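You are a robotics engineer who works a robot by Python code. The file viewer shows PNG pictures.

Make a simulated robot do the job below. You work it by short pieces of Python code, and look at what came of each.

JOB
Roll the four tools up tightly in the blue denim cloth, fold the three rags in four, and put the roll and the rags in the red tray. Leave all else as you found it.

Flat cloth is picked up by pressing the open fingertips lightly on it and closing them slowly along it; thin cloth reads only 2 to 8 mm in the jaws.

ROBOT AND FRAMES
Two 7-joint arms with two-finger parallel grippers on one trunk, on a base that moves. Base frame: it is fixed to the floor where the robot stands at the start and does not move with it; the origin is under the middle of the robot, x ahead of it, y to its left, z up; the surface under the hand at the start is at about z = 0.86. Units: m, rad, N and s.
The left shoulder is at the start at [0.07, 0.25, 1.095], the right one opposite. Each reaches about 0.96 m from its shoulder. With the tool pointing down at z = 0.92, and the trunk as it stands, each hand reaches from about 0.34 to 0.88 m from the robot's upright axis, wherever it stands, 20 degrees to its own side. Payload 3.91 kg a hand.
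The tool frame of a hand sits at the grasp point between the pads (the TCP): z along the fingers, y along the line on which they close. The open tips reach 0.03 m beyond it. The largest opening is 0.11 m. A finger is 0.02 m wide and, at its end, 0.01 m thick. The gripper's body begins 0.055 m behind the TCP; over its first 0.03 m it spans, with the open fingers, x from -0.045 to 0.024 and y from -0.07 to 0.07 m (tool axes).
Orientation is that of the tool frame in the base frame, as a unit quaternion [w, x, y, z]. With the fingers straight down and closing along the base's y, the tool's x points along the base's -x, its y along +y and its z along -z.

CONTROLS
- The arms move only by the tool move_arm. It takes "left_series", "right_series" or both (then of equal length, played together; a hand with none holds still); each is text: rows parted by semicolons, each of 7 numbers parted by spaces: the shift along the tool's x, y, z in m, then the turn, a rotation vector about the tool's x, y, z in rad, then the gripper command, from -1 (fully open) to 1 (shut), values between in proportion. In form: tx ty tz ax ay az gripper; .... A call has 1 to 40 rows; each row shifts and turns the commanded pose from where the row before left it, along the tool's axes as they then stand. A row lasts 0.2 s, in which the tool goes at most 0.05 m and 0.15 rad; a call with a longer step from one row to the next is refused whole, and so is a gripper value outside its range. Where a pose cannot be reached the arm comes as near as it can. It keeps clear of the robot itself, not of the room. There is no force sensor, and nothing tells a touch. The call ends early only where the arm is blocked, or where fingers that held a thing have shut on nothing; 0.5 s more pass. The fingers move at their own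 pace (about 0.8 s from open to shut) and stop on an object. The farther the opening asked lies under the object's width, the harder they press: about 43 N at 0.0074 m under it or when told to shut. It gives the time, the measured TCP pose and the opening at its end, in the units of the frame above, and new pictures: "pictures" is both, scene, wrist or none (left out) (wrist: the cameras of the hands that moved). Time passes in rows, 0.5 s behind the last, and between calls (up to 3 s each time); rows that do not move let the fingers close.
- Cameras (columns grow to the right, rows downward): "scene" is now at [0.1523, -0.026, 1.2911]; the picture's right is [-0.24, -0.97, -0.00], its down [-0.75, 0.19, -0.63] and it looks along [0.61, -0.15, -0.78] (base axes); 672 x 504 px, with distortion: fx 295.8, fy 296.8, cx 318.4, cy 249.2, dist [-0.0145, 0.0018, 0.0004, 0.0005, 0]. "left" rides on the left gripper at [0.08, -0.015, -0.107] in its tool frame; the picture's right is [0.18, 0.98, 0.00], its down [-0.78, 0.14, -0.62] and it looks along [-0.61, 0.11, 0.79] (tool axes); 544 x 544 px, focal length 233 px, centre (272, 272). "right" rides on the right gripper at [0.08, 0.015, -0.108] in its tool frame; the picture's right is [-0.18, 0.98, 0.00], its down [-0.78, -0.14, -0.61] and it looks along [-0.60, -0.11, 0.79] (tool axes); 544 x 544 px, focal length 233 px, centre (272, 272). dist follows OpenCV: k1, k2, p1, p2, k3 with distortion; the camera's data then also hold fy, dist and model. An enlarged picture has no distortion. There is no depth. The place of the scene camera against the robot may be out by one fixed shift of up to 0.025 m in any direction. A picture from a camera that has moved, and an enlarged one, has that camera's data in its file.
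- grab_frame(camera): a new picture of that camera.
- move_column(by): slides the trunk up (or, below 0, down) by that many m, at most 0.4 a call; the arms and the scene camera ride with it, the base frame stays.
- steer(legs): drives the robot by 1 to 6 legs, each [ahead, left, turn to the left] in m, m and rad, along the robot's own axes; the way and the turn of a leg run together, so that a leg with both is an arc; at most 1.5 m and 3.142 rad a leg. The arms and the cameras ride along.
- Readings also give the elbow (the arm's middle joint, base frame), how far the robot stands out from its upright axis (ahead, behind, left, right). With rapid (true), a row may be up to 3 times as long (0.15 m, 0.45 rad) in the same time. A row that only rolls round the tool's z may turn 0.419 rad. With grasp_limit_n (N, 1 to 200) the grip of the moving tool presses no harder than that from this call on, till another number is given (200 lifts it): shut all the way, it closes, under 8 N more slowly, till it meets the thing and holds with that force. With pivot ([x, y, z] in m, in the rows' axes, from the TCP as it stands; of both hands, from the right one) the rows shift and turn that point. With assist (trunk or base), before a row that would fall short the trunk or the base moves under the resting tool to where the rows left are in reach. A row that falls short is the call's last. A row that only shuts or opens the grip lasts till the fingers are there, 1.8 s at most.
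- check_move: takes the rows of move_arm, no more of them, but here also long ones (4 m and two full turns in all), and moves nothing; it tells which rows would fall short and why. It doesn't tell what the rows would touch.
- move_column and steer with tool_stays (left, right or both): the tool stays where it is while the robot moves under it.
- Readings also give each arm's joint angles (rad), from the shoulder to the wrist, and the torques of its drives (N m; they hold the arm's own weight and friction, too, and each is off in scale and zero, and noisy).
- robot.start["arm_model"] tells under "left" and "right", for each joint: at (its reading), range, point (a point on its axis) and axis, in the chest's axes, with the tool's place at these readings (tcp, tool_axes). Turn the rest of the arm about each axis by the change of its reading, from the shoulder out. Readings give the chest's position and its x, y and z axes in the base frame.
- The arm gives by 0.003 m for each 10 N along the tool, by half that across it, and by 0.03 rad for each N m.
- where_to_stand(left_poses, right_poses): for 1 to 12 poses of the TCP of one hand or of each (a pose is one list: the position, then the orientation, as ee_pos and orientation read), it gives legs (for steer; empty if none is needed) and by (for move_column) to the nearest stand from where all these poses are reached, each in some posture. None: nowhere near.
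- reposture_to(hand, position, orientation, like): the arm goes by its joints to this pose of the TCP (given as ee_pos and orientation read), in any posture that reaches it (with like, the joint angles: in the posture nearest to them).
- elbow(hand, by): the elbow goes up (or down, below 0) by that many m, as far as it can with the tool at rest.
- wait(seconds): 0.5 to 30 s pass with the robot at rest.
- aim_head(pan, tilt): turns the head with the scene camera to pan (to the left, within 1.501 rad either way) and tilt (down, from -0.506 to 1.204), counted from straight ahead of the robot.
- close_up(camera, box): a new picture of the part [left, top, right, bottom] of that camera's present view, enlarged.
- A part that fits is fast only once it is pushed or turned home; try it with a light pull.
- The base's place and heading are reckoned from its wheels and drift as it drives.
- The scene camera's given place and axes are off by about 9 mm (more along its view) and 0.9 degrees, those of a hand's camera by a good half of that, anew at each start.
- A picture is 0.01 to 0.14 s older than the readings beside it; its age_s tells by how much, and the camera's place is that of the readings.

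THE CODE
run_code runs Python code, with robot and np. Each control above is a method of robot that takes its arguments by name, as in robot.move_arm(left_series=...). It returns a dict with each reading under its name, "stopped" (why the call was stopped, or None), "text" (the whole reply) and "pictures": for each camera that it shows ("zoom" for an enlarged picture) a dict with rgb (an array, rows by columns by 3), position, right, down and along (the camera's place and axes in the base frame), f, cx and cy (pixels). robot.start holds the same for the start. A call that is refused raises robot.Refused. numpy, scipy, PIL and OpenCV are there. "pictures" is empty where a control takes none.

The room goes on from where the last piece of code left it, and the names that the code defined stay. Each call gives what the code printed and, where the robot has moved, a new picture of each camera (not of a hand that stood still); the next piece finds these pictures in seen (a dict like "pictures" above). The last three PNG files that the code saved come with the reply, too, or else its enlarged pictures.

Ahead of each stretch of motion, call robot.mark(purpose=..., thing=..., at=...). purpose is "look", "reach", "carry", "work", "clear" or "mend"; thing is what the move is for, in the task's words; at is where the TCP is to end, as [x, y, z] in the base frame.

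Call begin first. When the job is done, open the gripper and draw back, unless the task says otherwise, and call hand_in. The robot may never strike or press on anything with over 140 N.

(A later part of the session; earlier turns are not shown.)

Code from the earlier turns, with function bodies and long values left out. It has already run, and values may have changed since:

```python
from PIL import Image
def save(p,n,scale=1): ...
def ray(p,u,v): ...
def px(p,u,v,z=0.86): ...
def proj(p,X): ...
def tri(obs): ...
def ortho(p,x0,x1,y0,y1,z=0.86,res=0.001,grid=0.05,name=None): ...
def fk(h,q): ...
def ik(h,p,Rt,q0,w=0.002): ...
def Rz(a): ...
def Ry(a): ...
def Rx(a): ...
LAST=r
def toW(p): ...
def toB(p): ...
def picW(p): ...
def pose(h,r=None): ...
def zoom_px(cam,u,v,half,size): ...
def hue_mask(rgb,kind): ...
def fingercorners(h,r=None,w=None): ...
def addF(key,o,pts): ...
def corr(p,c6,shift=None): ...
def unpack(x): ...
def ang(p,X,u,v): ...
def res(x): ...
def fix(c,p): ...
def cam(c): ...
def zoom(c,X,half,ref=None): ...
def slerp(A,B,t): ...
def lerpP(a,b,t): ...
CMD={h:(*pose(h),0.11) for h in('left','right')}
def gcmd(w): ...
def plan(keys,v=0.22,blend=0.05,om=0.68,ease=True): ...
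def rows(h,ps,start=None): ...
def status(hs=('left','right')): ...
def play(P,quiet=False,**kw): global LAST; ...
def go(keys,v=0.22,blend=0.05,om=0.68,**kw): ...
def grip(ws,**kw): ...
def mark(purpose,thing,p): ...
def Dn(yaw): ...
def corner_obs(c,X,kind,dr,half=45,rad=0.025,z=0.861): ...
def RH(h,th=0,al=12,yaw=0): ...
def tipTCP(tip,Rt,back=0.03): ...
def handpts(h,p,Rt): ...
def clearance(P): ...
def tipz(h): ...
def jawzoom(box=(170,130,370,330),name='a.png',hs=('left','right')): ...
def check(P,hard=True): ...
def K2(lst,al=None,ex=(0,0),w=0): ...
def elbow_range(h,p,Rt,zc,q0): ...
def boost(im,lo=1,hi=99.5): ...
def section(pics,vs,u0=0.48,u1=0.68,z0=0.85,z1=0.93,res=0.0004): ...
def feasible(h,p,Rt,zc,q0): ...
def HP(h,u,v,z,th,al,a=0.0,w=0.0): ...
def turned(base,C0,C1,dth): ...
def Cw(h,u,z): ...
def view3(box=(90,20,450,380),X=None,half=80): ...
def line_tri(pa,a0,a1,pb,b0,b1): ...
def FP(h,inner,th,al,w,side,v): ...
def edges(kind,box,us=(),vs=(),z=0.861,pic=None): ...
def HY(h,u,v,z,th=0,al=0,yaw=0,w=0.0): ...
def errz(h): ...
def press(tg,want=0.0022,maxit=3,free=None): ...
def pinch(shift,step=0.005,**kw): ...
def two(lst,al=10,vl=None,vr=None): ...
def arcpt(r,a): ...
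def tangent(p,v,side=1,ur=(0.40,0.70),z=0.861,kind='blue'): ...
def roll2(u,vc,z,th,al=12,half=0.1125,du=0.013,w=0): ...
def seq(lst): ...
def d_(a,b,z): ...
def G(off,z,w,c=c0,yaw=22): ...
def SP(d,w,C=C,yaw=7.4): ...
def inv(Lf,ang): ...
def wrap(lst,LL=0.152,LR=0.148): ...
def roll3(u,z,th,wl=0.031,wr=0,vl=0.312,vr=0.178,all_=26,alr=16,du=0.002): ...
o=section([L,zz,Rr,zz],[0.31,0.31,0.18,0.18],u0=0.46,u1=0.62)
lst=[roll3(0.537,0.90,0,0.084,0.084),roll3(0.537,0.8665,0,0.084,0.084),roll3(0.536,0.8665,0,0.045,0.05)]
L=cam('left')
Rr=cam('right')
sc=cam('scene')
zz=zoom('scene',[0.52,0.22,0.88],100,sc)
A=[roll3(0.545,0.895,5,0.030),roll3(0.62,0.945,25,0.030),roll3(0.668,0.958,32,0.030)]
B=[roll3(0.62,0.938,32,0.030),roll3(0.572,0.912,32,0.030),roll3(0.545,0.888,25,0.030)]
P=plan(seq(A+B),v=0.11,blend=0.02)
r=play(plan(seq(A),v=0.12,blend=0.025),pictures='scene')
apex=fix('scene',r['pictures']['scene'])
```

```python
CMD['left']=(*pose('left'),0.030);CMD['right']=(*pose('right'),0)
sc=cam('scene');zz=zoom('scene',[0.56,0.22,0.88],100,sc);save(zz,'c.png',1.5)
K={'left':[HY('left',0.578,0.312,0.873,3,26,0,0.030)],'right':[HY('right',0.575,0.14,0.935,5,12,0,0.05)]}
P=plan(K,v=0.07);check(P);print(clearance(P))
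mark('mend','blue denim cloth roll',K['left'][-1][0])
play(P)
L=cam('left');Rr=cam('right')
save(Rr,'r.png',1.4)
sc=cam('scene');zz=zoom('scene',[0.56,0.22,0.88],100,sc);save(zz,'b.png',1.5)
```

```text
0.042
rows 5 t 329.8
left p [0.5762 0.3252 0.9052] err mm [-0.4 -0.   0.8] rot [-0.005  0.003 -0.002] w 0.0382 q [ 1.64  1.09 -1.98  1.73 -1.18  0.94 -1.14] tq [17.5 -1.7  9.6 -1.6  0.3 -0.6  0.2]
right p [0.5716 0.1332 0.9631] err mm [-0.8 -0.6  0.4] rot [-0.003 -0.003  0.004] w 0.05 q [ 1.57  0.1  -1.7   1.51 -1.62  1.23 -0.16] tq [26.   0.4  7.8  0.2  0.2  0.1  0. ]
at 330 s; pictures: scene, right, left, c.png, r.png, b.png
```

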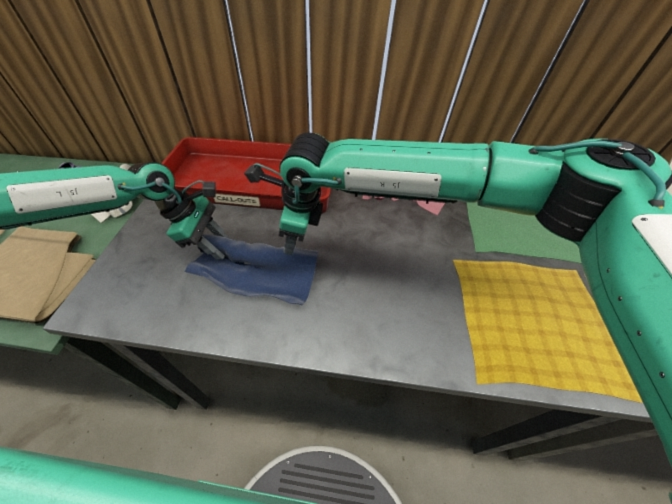

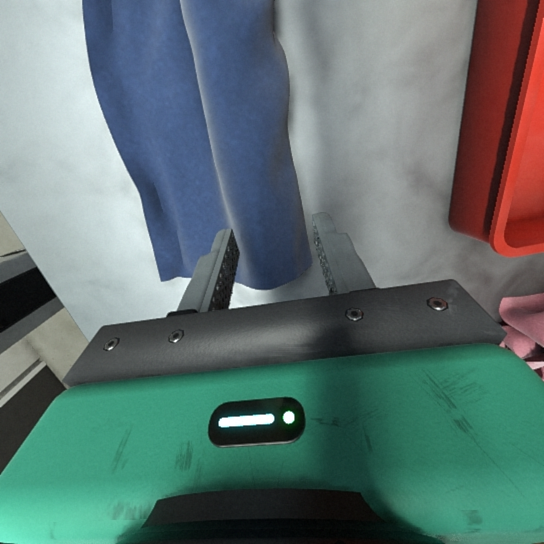

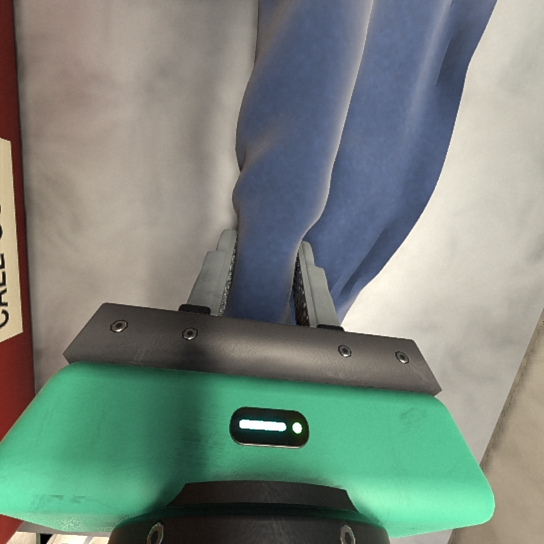

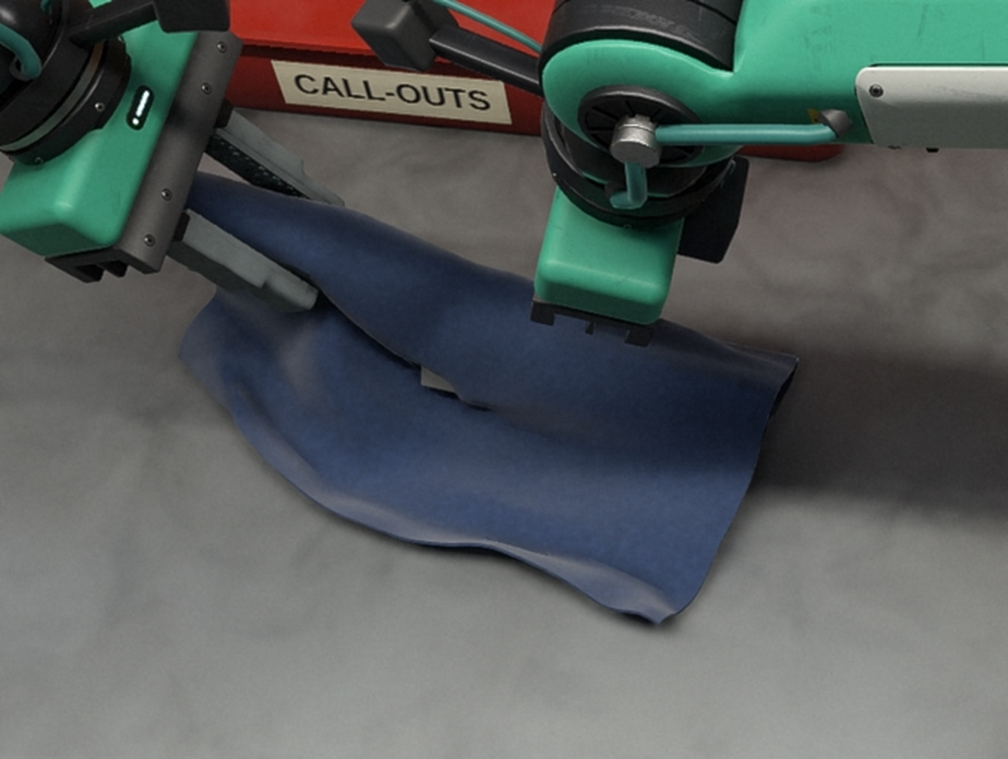

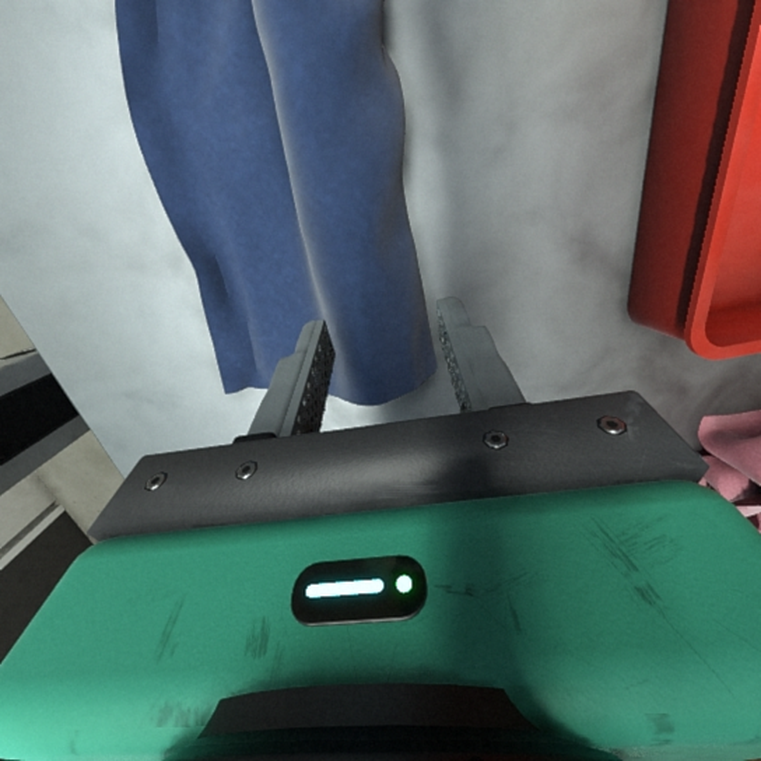

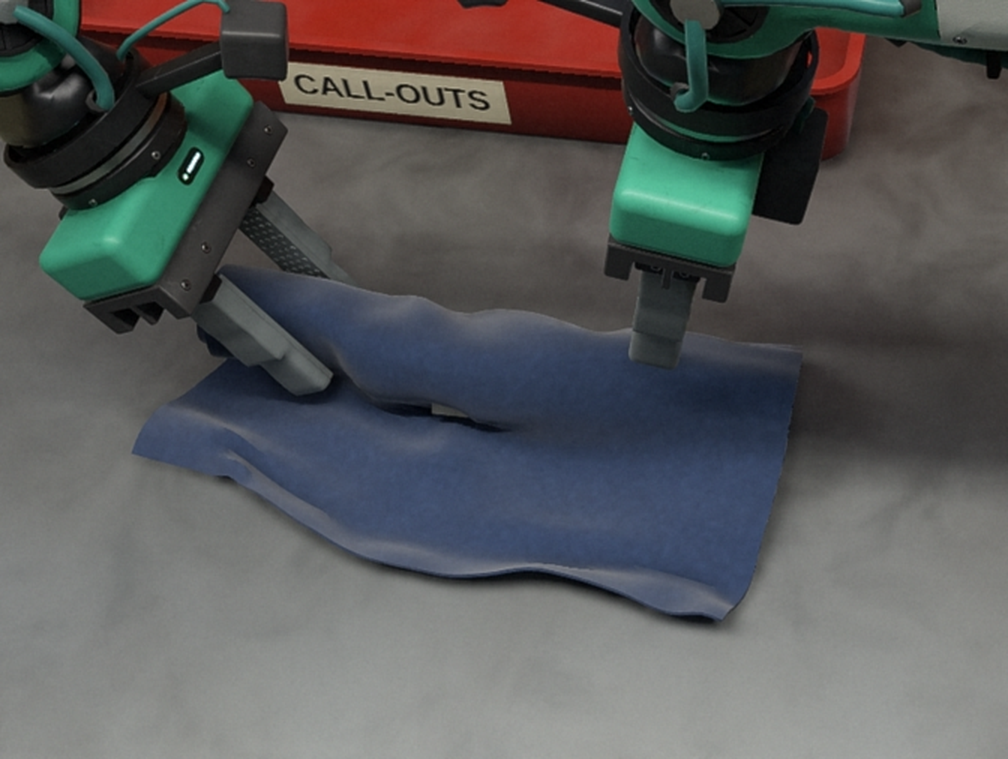

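```python
z3=zoom('scene',[0.545,0.25,0.875],35,sc);Image.fromarray(boost(z3['rgb'])).resize((1008,756),Image.LANCZOS).save('c.png')
a=ortho(L,0.44,0.64,0.06,0.42,z=0.878,res=0.0004,grid=0.02)
b=ortho(Rr,0.44,0.64,0.06,0.42,z=0.878,res=0.0004,grid=0.02)
Image.fromarray(boost(np.vstack([a,b]))).save('a.png')
z4=zoom('scene',[0.55,0.09,0.88],30,sc);Image.fromarray(boost(z4['rgb'])).save('b.png')
```

```text
at 330 s; pictures: c.png, a.png, b.png
```

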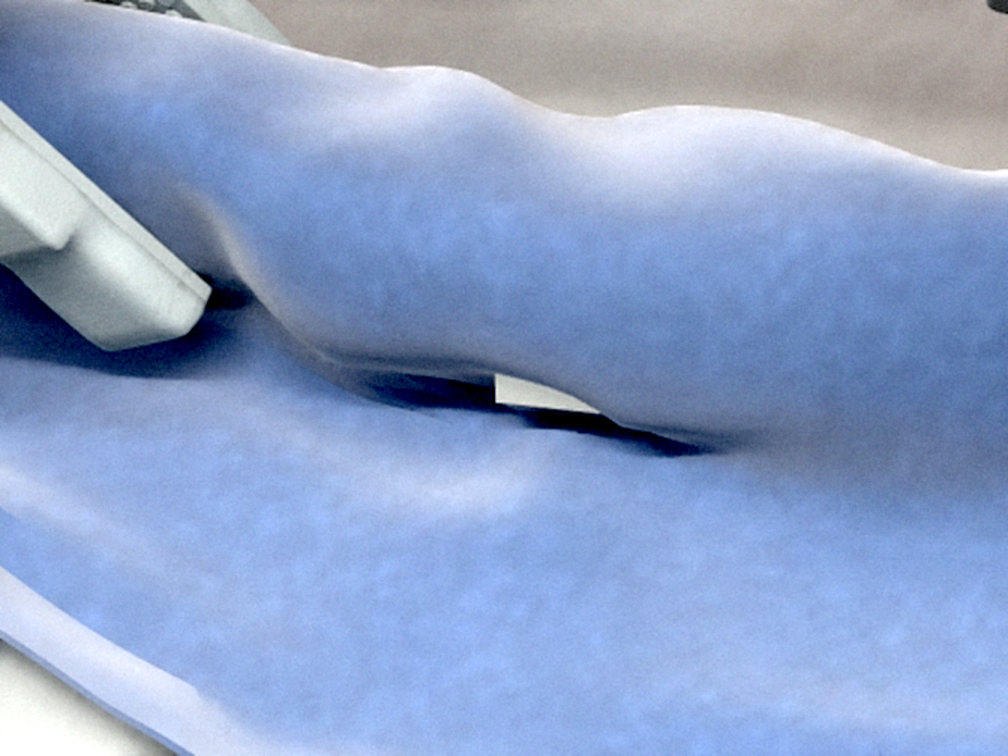

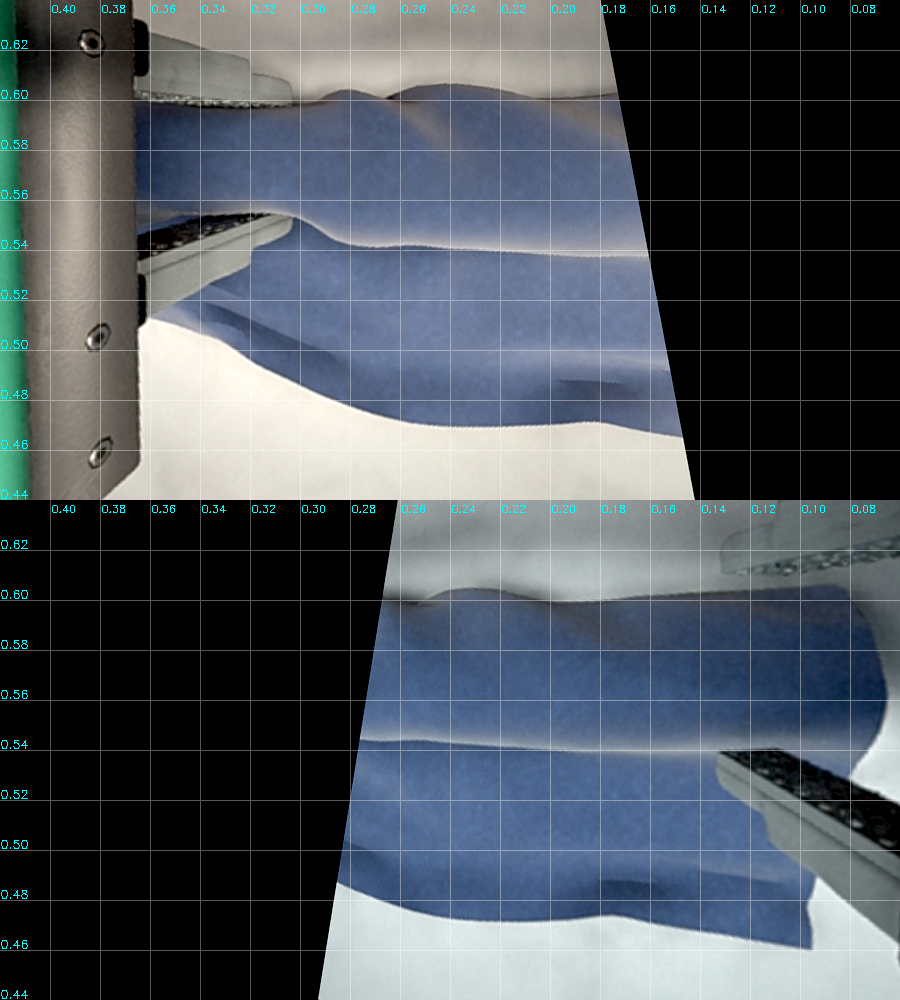

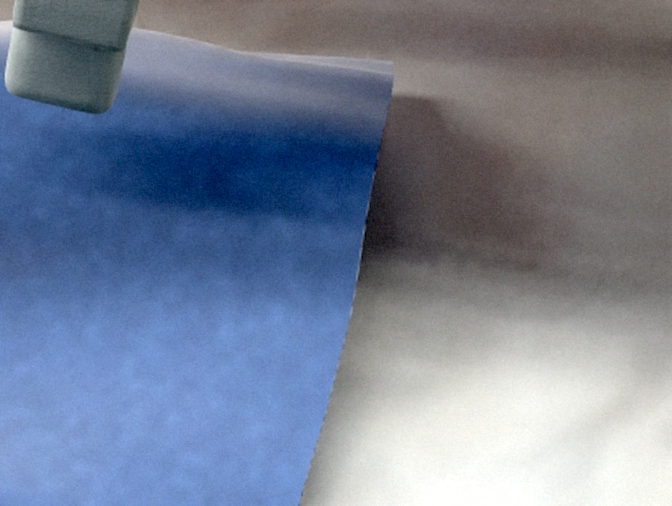

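```python
K={'left':[HY('left',0.577,0.310,0.895,3,26,0,0.030),HY('left',0.576,0.305,0.918,3,22,0,0.030)],
   'right':[HY('right',0.573,0.16,0.93,2,20,0,0.08),HY('right',0.572,0.176,0.905,0,24,0,0.084)]}
P=plan(K,v=0.08,blend=0.01);check(P);print(clearance(P))
mark('mend','blue denim cloth roll',K['right'][-1][0])
play(P)
L=cam('left');Rr=cam('right')
sc=cam('scene');zz=zoom('scene',[0.56,0.22,0.88],100,sc);save(zz,'b.png',1.5)
o=section([L,zz,Rr,zz],[0.23,0.23,0.178,0.13],u0=0.50,u1=0.66)
Image.fromarray(np.vstack([np.hstack(o[:2]),np.hstack(o[2:])])).resize((1200,600)).save('a.png')
```

```text
0.047
rows 5 t 331.6
left p [0.5746 0.3157 0.9505] err mm [ 0.1 -0.6  0.2] rot [0.005 0.002 0.001] w 0.038 q [ 1.74  1.08 -1.98  1.8  -1.26  1.03 -1.  ] tq [20.  -1.4 11.3 -1.6  0.4 -0.9  0.2]
right p [0.5722 0.1634 0.9306] err mm [ 0.2 -0.4 -0.3] rot [ 0.004 -0.003  0.001] w 0.0847 q [ 1.43  0.11 -1.64  1.45 -1.6   1.06 -0.25] tq [26.8  0.   8.1  2.4  0.4 -0.1  0. ]
at 332 s; pictures: scene, right, left, b.png, a.png
```

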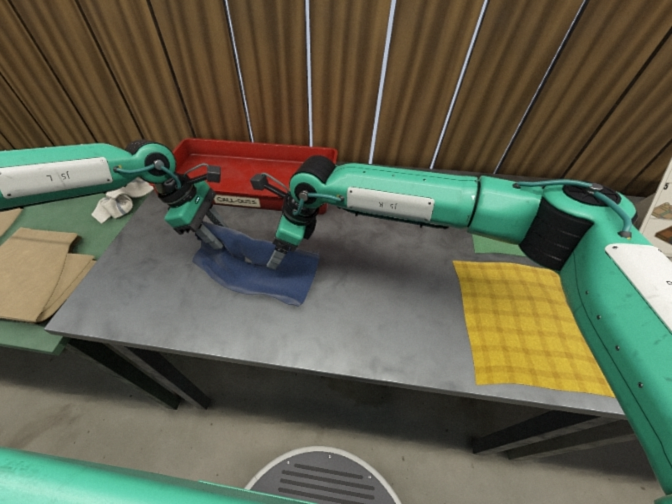

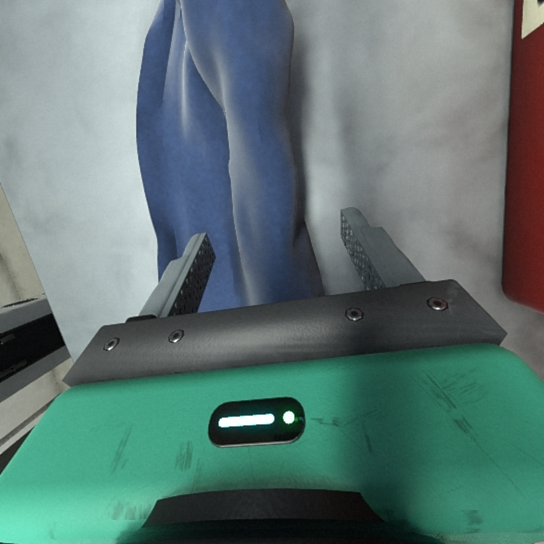

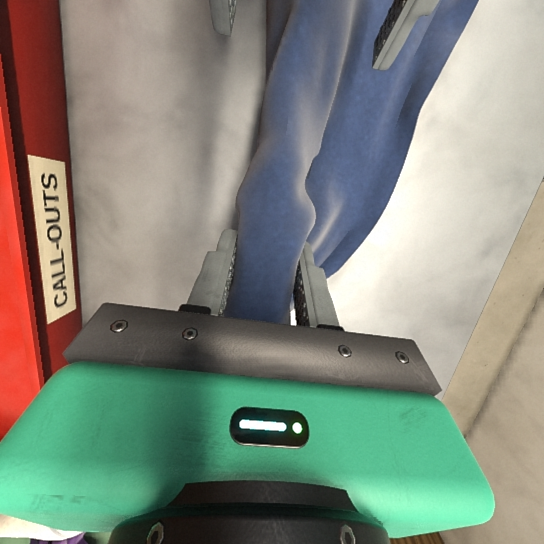

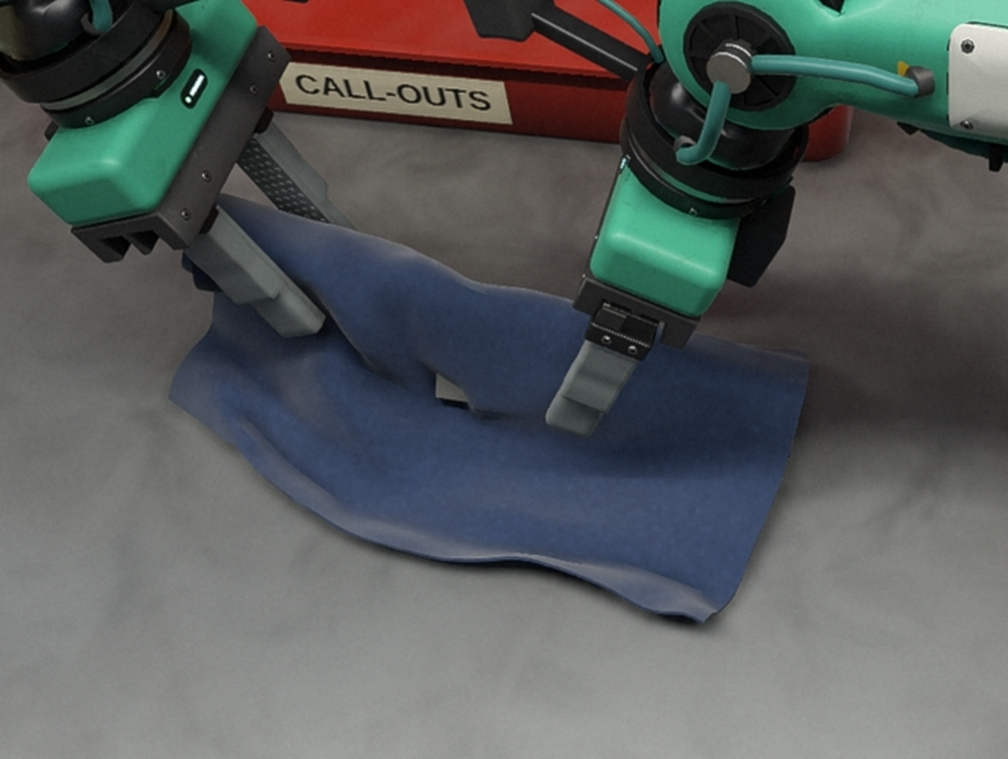

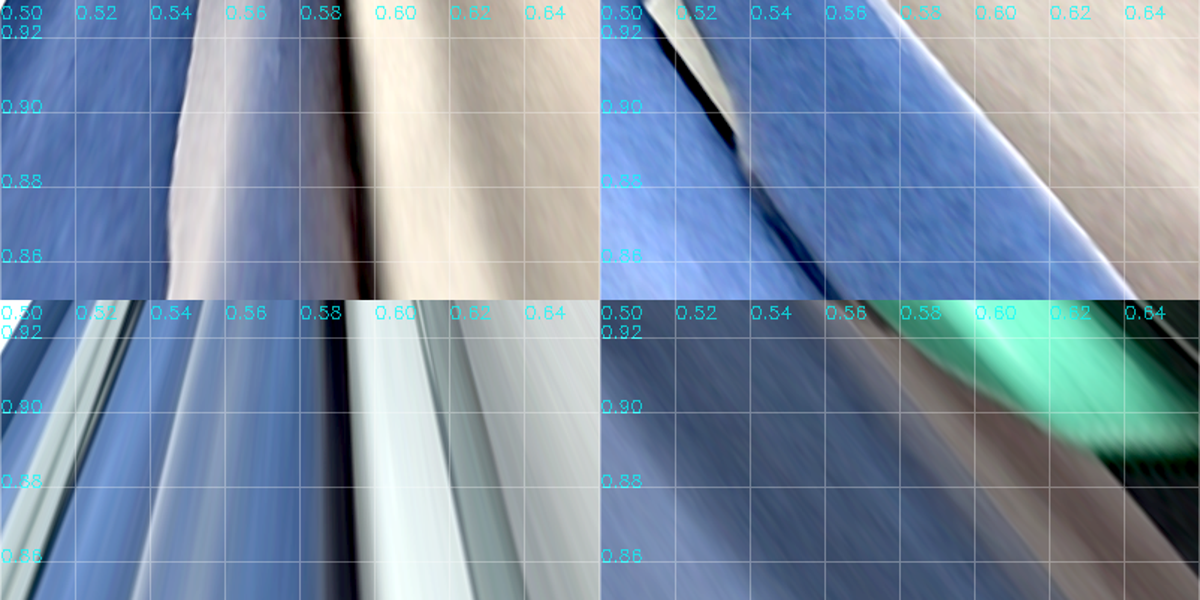

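```python
k=[HY('right',0.570,0.184,0.8655,0,18,0,0.08),HY('right',0.570,0.184,0.8655,0,18,0,0.05)]
P=plan({'right':k},v=[0.07,0.035],blend=0);check(P);print(clearance(P))
mark('mend','blue denim cloth roll',k[-1][0])
play(P,quiet=True)
grip({'right':0.0})
go({'right':[HY('right',0.570,0.184,0.874,0,17,0,0)]},v=0.015)
L=cam('left');Rr=cam('right')
sc=cam('scene');zz=zoom('scene',[0.56,0.22,0.88],100,sc);save(zz,'b.png',1.5)
```

```text
0.042
rows 1 t 335.3
right p [0.5701 0.1735 0.8934] err mm [ 0.1 -1.2  0.9] rot [ 0.002 -0.001  0.003] w 0.0333 q [ 1.43  0.03 -1.69  1.37 -1.62  1.11 -0.24] tq [25.  -0.9  7.3  1.5  0.4  0.2  0.1]
rows 4 t 336.6
right p [0.5693 0.1738 0.8976] err mm [-0.7 -1.4 -3.6] rot [-0.005  0.003  0.012] w 0.0293 q [ 1.44  0.02 -1.69  1.36 -1.61  1.13 -0.25] tq [30.9 -1.6 11.6  1.9  0.3 -1.2  0.2]
at 337 s; pictures: scene, right, b.png
```

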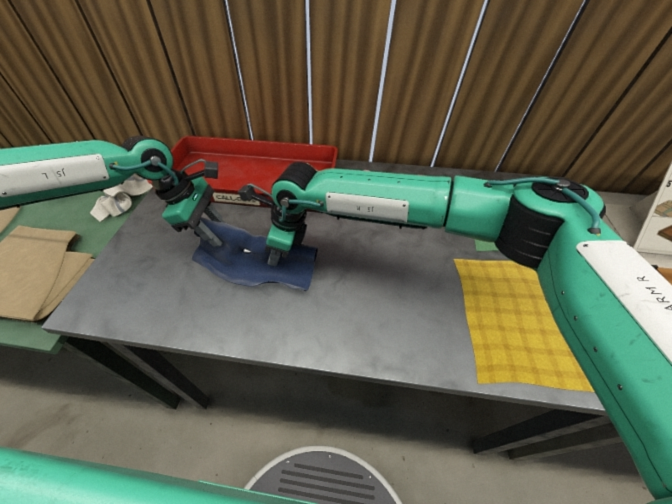

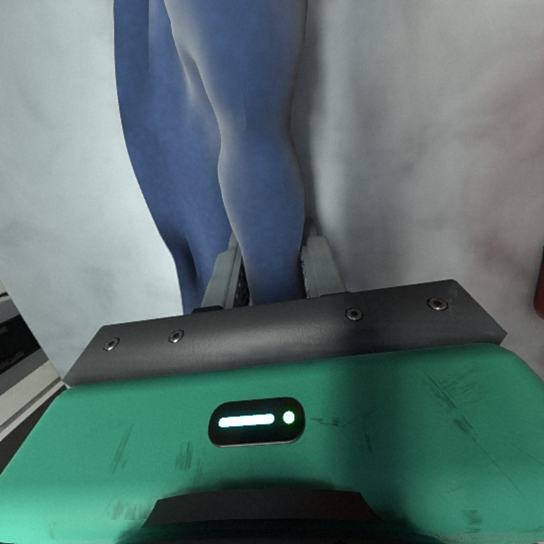

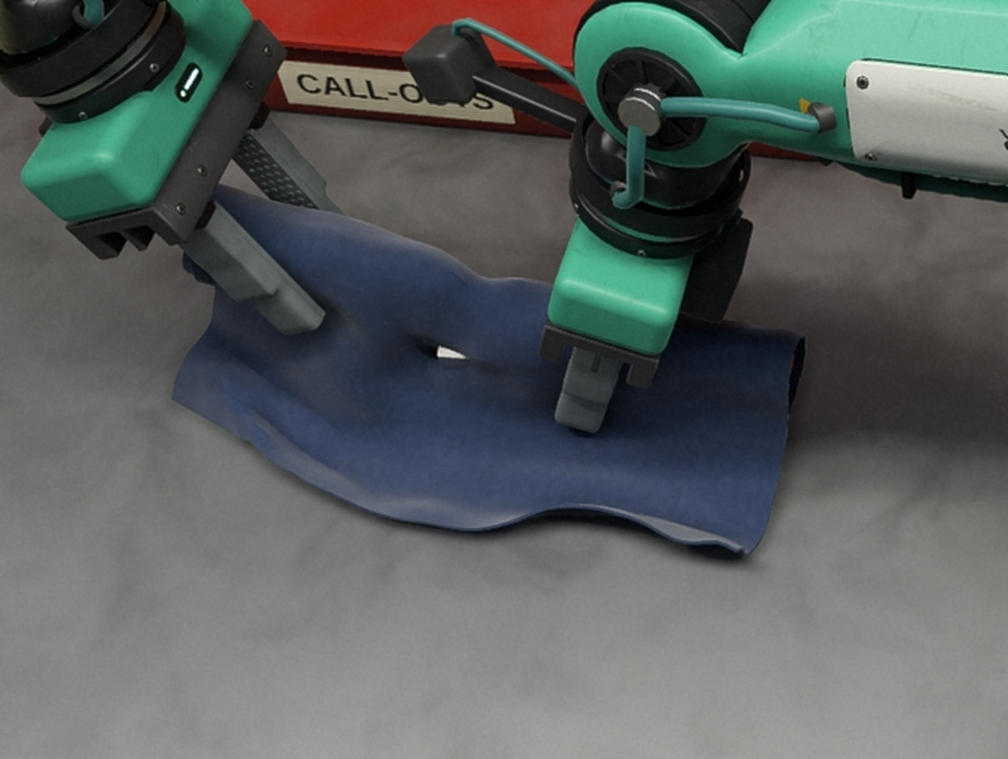

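```python
def roll4(u,z,th,wl=0.030,wr=0):
    return {'left':HY('left',u+0.005,0.309,z+0.006,th,26,0,wl),'right':HY('right',u,0.184,z,th,14,0,wr)}
A=[roll4(0.573,0.912,3),roll4(0.625,0.94,20),roll4(0.668,0.95,30)]
B=[roll4(0.62,0.93,30),roll4(0.572,0.906,30),roll4(0.545,0.886,24)]
P=plan(seq(A+B),v=0.11,blend=0.02);check(P);print(clearance(P))
mark('work','blue denim cloth roll',B[-1]['right'][0])
r=play(plan(seq(A),v=[0.05,0.1,0.1],blend=0.02))
sc=cam('scene');zz=zoom('scene',[0.66,0.22,0.93],85,sc);save(zz,'b.png',1.5)
```

```text
0.026
rows 10 t 341.0
left p [0.66   0.3231 0.9855] err mm [0.5 0.9 1.6] rot [-0.008 -0.004  0.001] w 0.0331 q [ 1.73  1.11 -1.92  1.76 -1.4   0.67 -1.14] tq [16.8 -1.8  8.5 -0.6  0.  -0.4  0.1]
right p [0.6531 0.1766 0.9738] err mm [-0.3 -0.2  0.1] rot [-0.012  0.005  0.006] w 0.0291 q [ 1.62 -0.01 -1.78  1.4  -2.    1.07 -0.07] tq [33.8  2.3 12.3 -1.1 -1.3 -0.8  0.3]
at 341 s; pictures: scene, right, left, b.png
```

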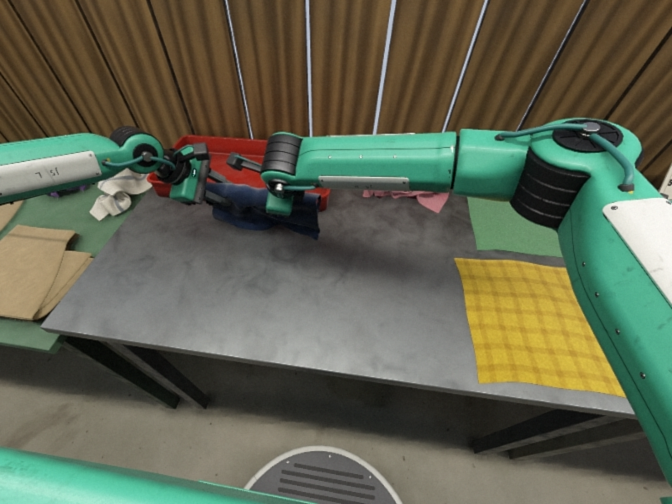

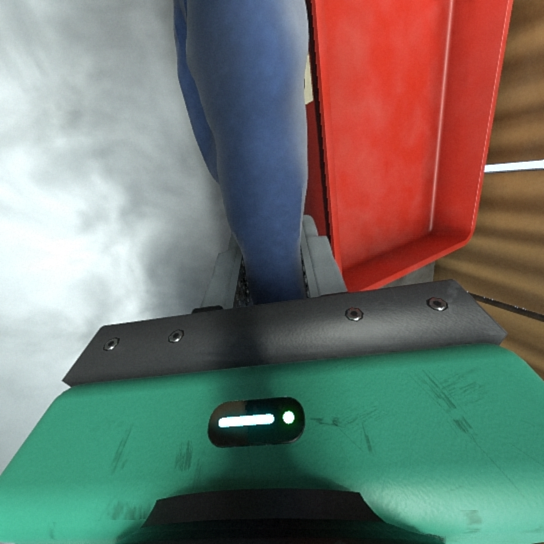

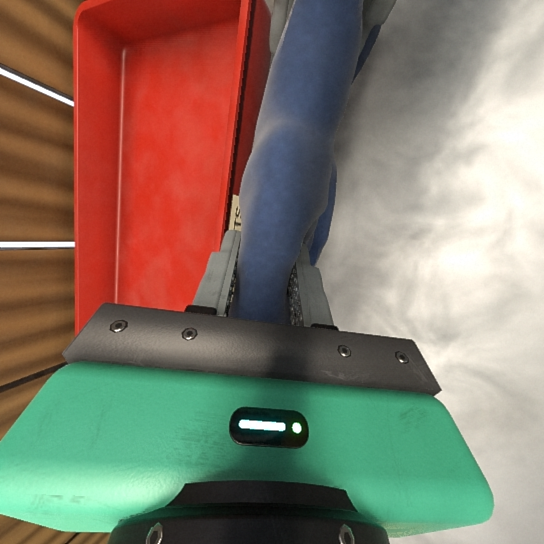

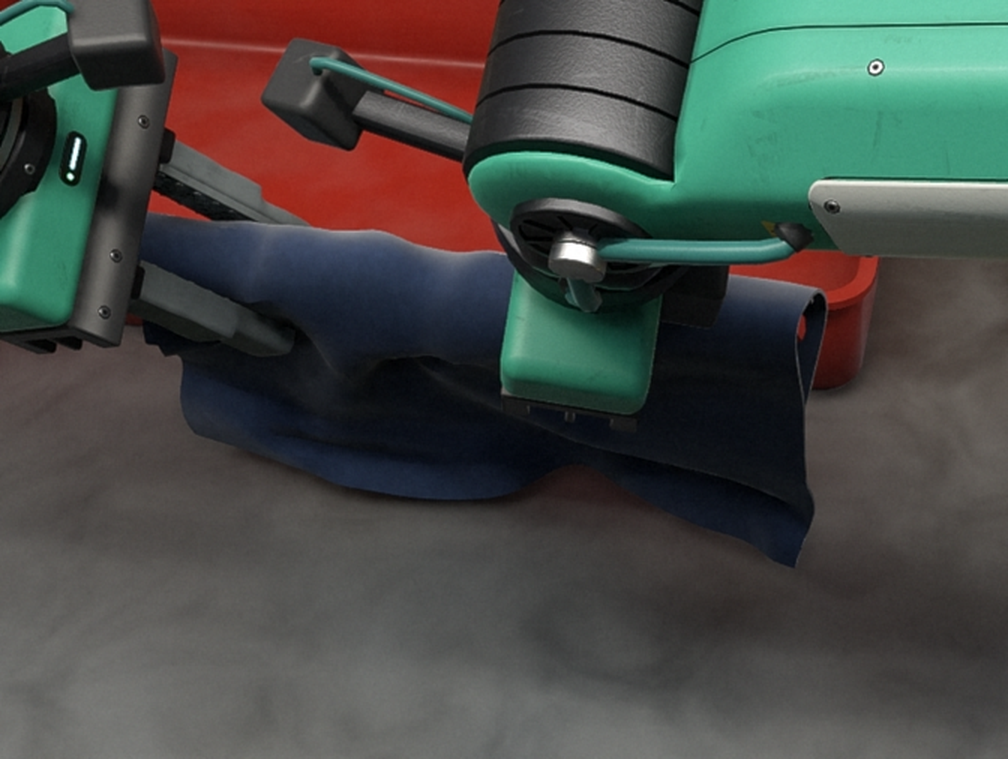

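```python
B=[roll4(0.668,0.93,42,0.027),roll4(0.625,0.912,42,0.027),roll4(0.585,0.895,41,0.027),roll4(0.56,0.884,34,0.027)]
P=plan(seq(B),v=[0.08,0.13,0.13,0.1],blend=0.015);check(P);print(clearance(P))
mark('work','blue denim cloth roll',B[-1]['right'][0])
play(P)
L=cam('left');Rr=cam('right')
sc=cam('scene');zz=zoom('scene',[0.56,0.22,0.88],100,sc);save(zz,'b.png',1.5)
save(L,'l.png',1.4);save(Rr,'r.png',1.4)
```

```text
0.026
rows 8 t 345.4
left p [0.5495 0.3227 0.9183] err mm [-0.4  0.6  1.4] rot [-0.012  0.     0.004] w 0.0329 q [ 1.6   1.32 -1.99  2.07 -1.86  0.49 -0.85] tq [11.  -1.9  6.8  1.3  0.  -0.6 -0. ]
right p [0.5432 0.1758 0.9079] err mm [-0.6 -0.9  1.3] rot [-0.003 -0.001  0.01 ] w 0.0293 q [ 1.55 -0.01 -1.89  1.7  -2.32  1.16  0.32] tq [28.9  0.6 12.3 -0.4 -1.9  0.   0.3]
at 346 s; pictures: scene, right, left, b.png, l.png, r.png
```

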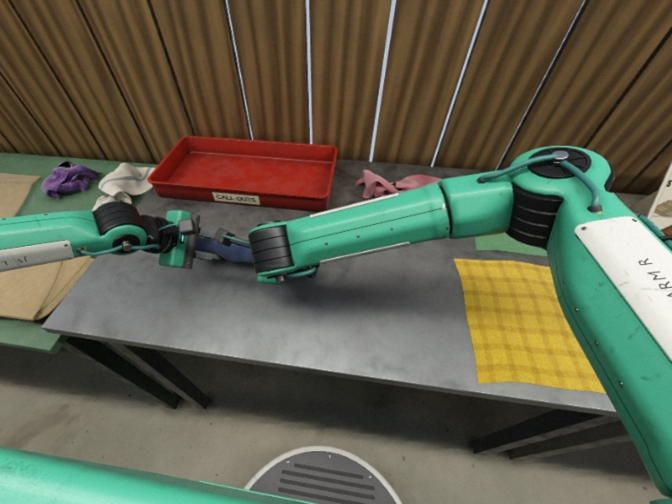

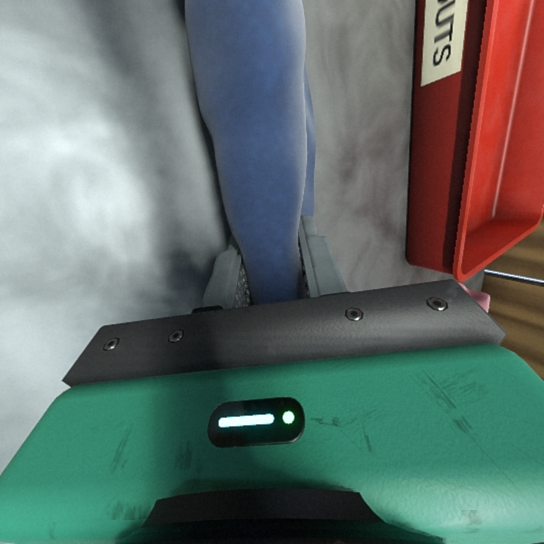

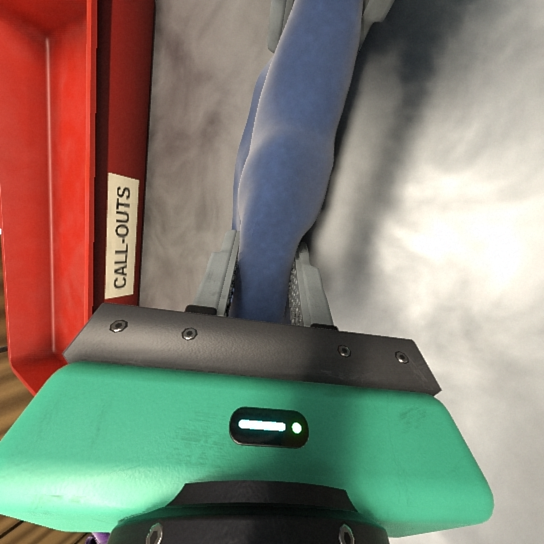

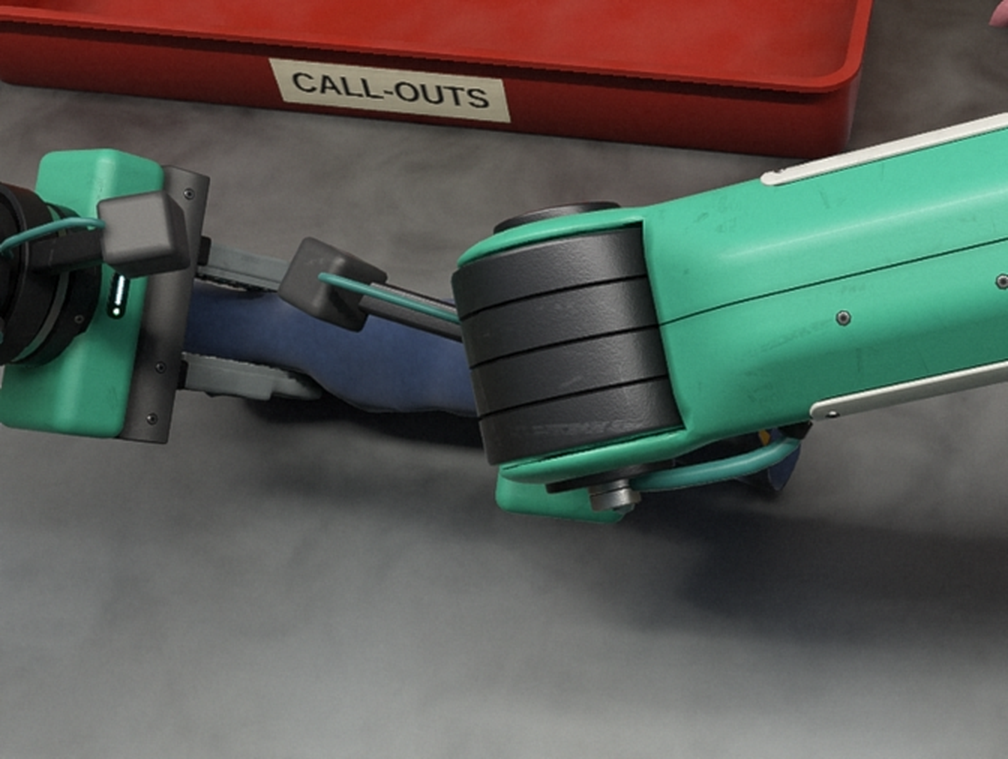

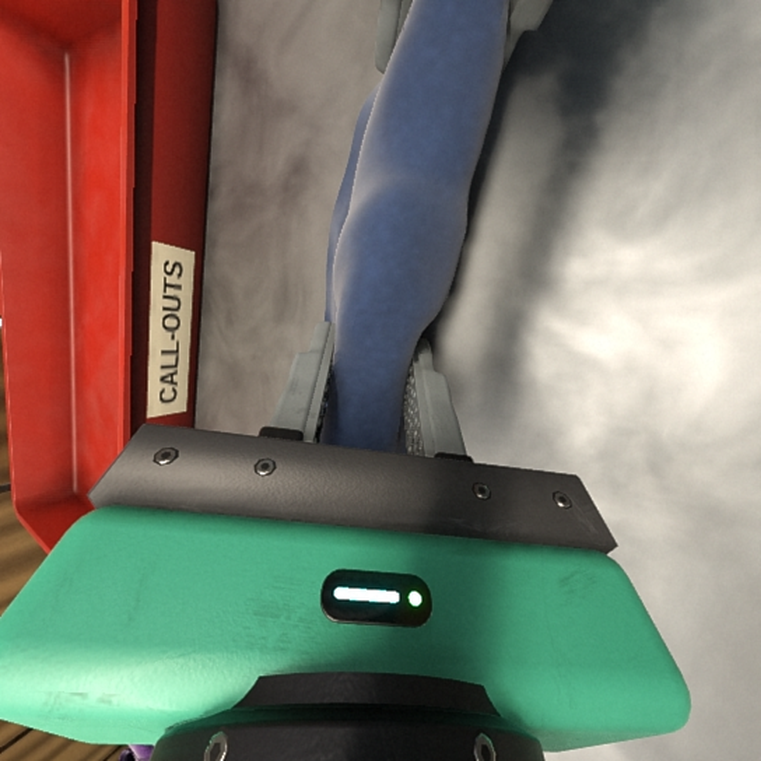

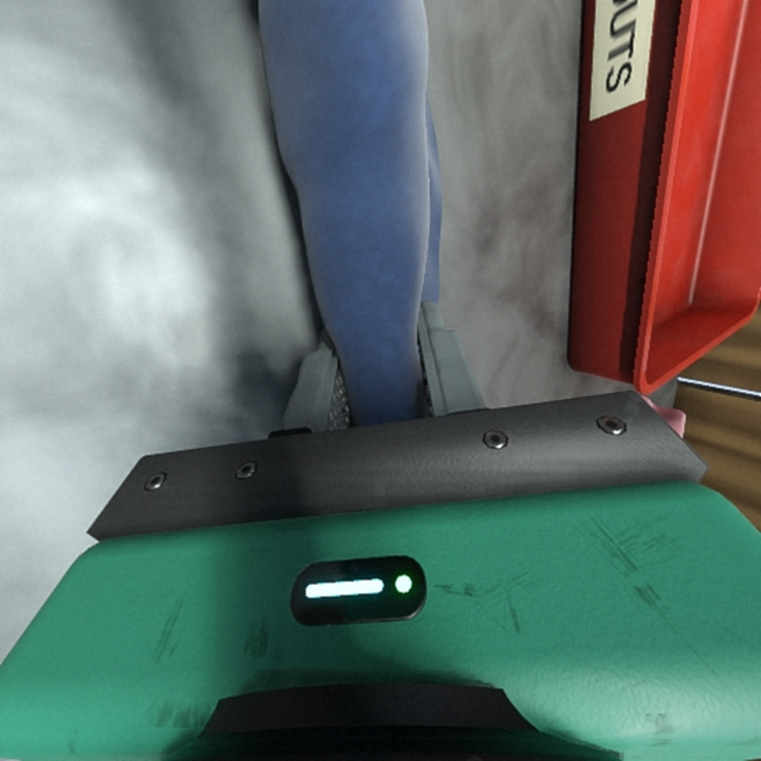

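```python
B=[roll4(0.553,0.876,15,0.027),roll4(0.548,0.870,0,0.027),roll4(0.548,0.873,-14,0.027)]
P=plan(seq(B),v=0.06,blend=0.006);check(P);print(clearance(P))
mark('work','blue denim cloth roll',B[-1]['right'][0])
play(P)
L=cam('left');Rr=cam('right')
sc=cam('scene');zz=zoom('scene',[0.56,0.22,0.88],100,sc);save(zz,'b.png',1.5)
z4=zoom('scene',[0.55,0.09,0.885],32,sc);Image.fromarray(boost(z4['rgb'])).save('c.png')
```

```text
0.026
rows 8 t 351.6
left p [0.5597 0.3229 0.9114] err mm [0.2 0.7 1.7] rot [-0.008  0.003  0.009] w 0.0329 q [ 1.64  1.02 -1.96  1.63 -1.    1.2  -1.1 ] tq [18.3 -1.7  8.9 -0.4  0.9  0.4 -0. ]
right p [0.5546 0.1758 0.903 ] err mm [-0.4 -0.9  3.3] rot [0.008 0.001 0.003] w 0.0291 q [ 1.4  -0.02 -1.63  1.23 -1.4   1.3  -0.34] tq [27.7 -2.   8.1  1.2  0.4 -0.5  0.1]
at 352 s; pictures: scene, right, left, b.png, c.png
```

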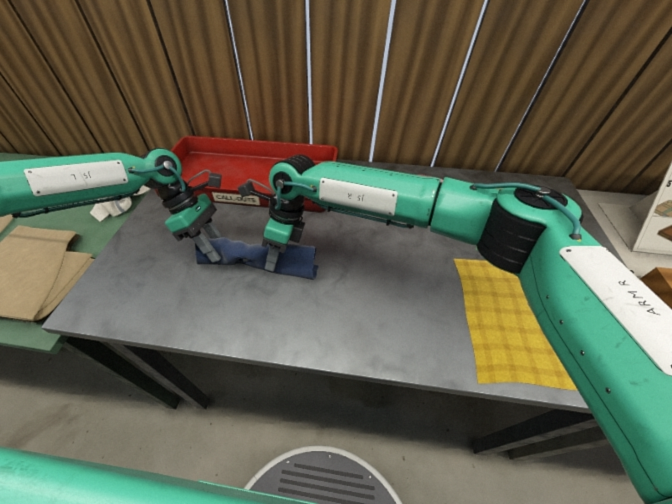

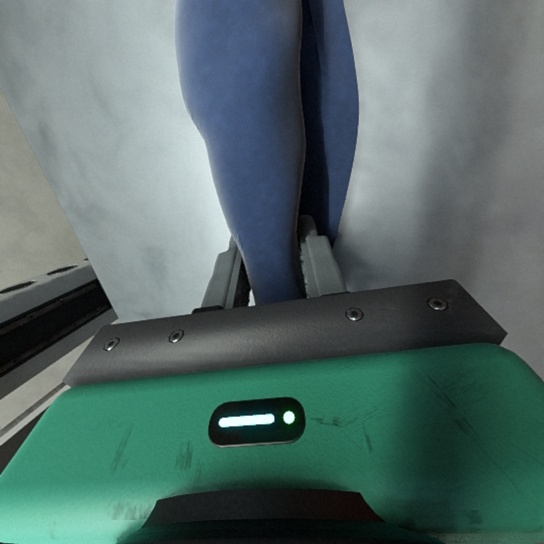

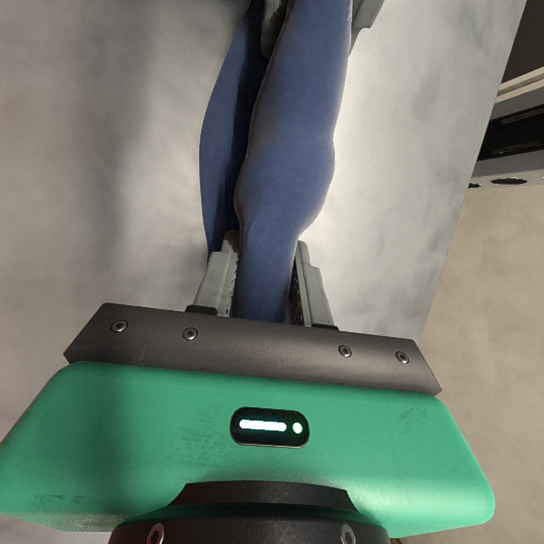

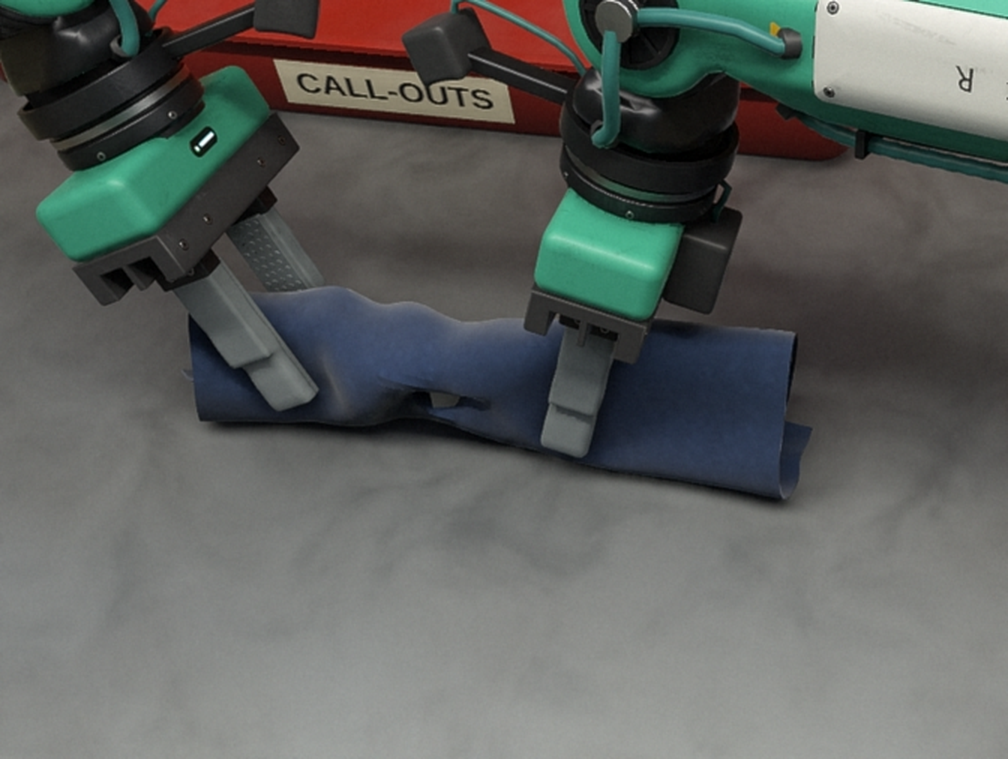

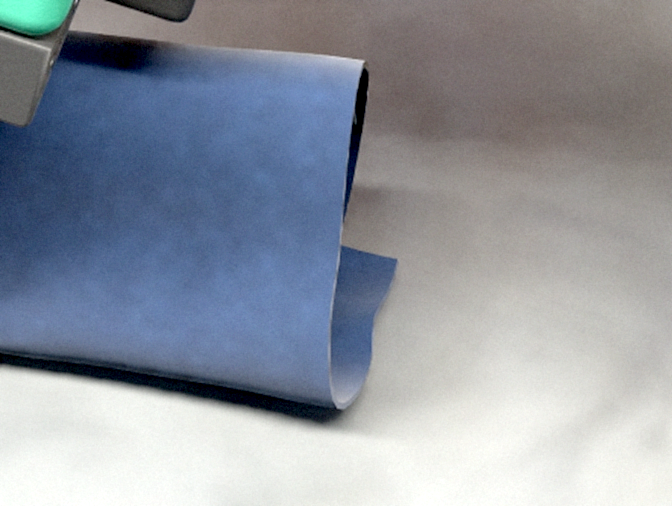

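```python
def roll5(u,z,th,wl,wr,alr=17):
    return {'left':HY('left',u+0.005,0.309,z+0.004,th,24,0,wl),'right':HY('right',u,0.184,z,th,alr,0,wr)}
mark('work','blue denim cloth roll',roll5(0.553,0.879,-28,0,0)['right'][0])
go(seq([roll5(0.553,0.879,-28,0.027,0)]),v=0.05,om=0.4,quiet=True)
CMD['right']=(CMD['right'][0],CMD['right'][1],0.027)
B=[roll5(0.566,0.885,-28,0.054,0.054),roll5(0.582,0.915,-25,0.062,0.064),roll5(0.59,0.96,-8,0.062,0.064)]
P=plan(seq(B),v=[0.018,0.07,0.13],blend=[0,0.012]);check(P);print(clearance(P))
mark('clear','blue denim cloth roll',B[-1]['right'][0])
play(P)
L=cam('left');Rr=cam('right')
sc=cam('scene');zz=zoom('scene',[0.56,0.22,0.88],100,sc);save(zz,'b.png',1.5)
a=ortho(L,0.48,0.64,0.04,0.42,z=0.88,res=0.0004,grid=0.02)
b=ortho(Rr,0.48,0.64,0.04,0.42,z=0.88,res=0.0004,grid=0.02)
Image.fromarray(boost(np.vstack([a,b]))).save('a.png')
```

```text
0.028
rows 12 t 356.9
left p [0.5983 0.32   0.996 ] err mm [-0.5 -1.2  0.4] rot [-0.003  0.003 -0.   ] w 0.0604 q [ 1.79  0.99 -1.94  1.6  -1.01  1.28 -1.07] tq [20.  -2.   9.2 -3.   0.2 -0.3  0.1]
right p [0.5932 0.175  0.9876] err mm [-0.8 -0.2  0.7] rot [-0.001 -0.005  0.005] w 0.0652 q [ 1.52 -0.   -1.57  1.23 -1.39  1.32 -0.35] tq [27.7 -0.2  7.2  1.2  0.6  0.2 -0. ]
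at 357 s; pictures: scene, right, left, b.png, a.png
```

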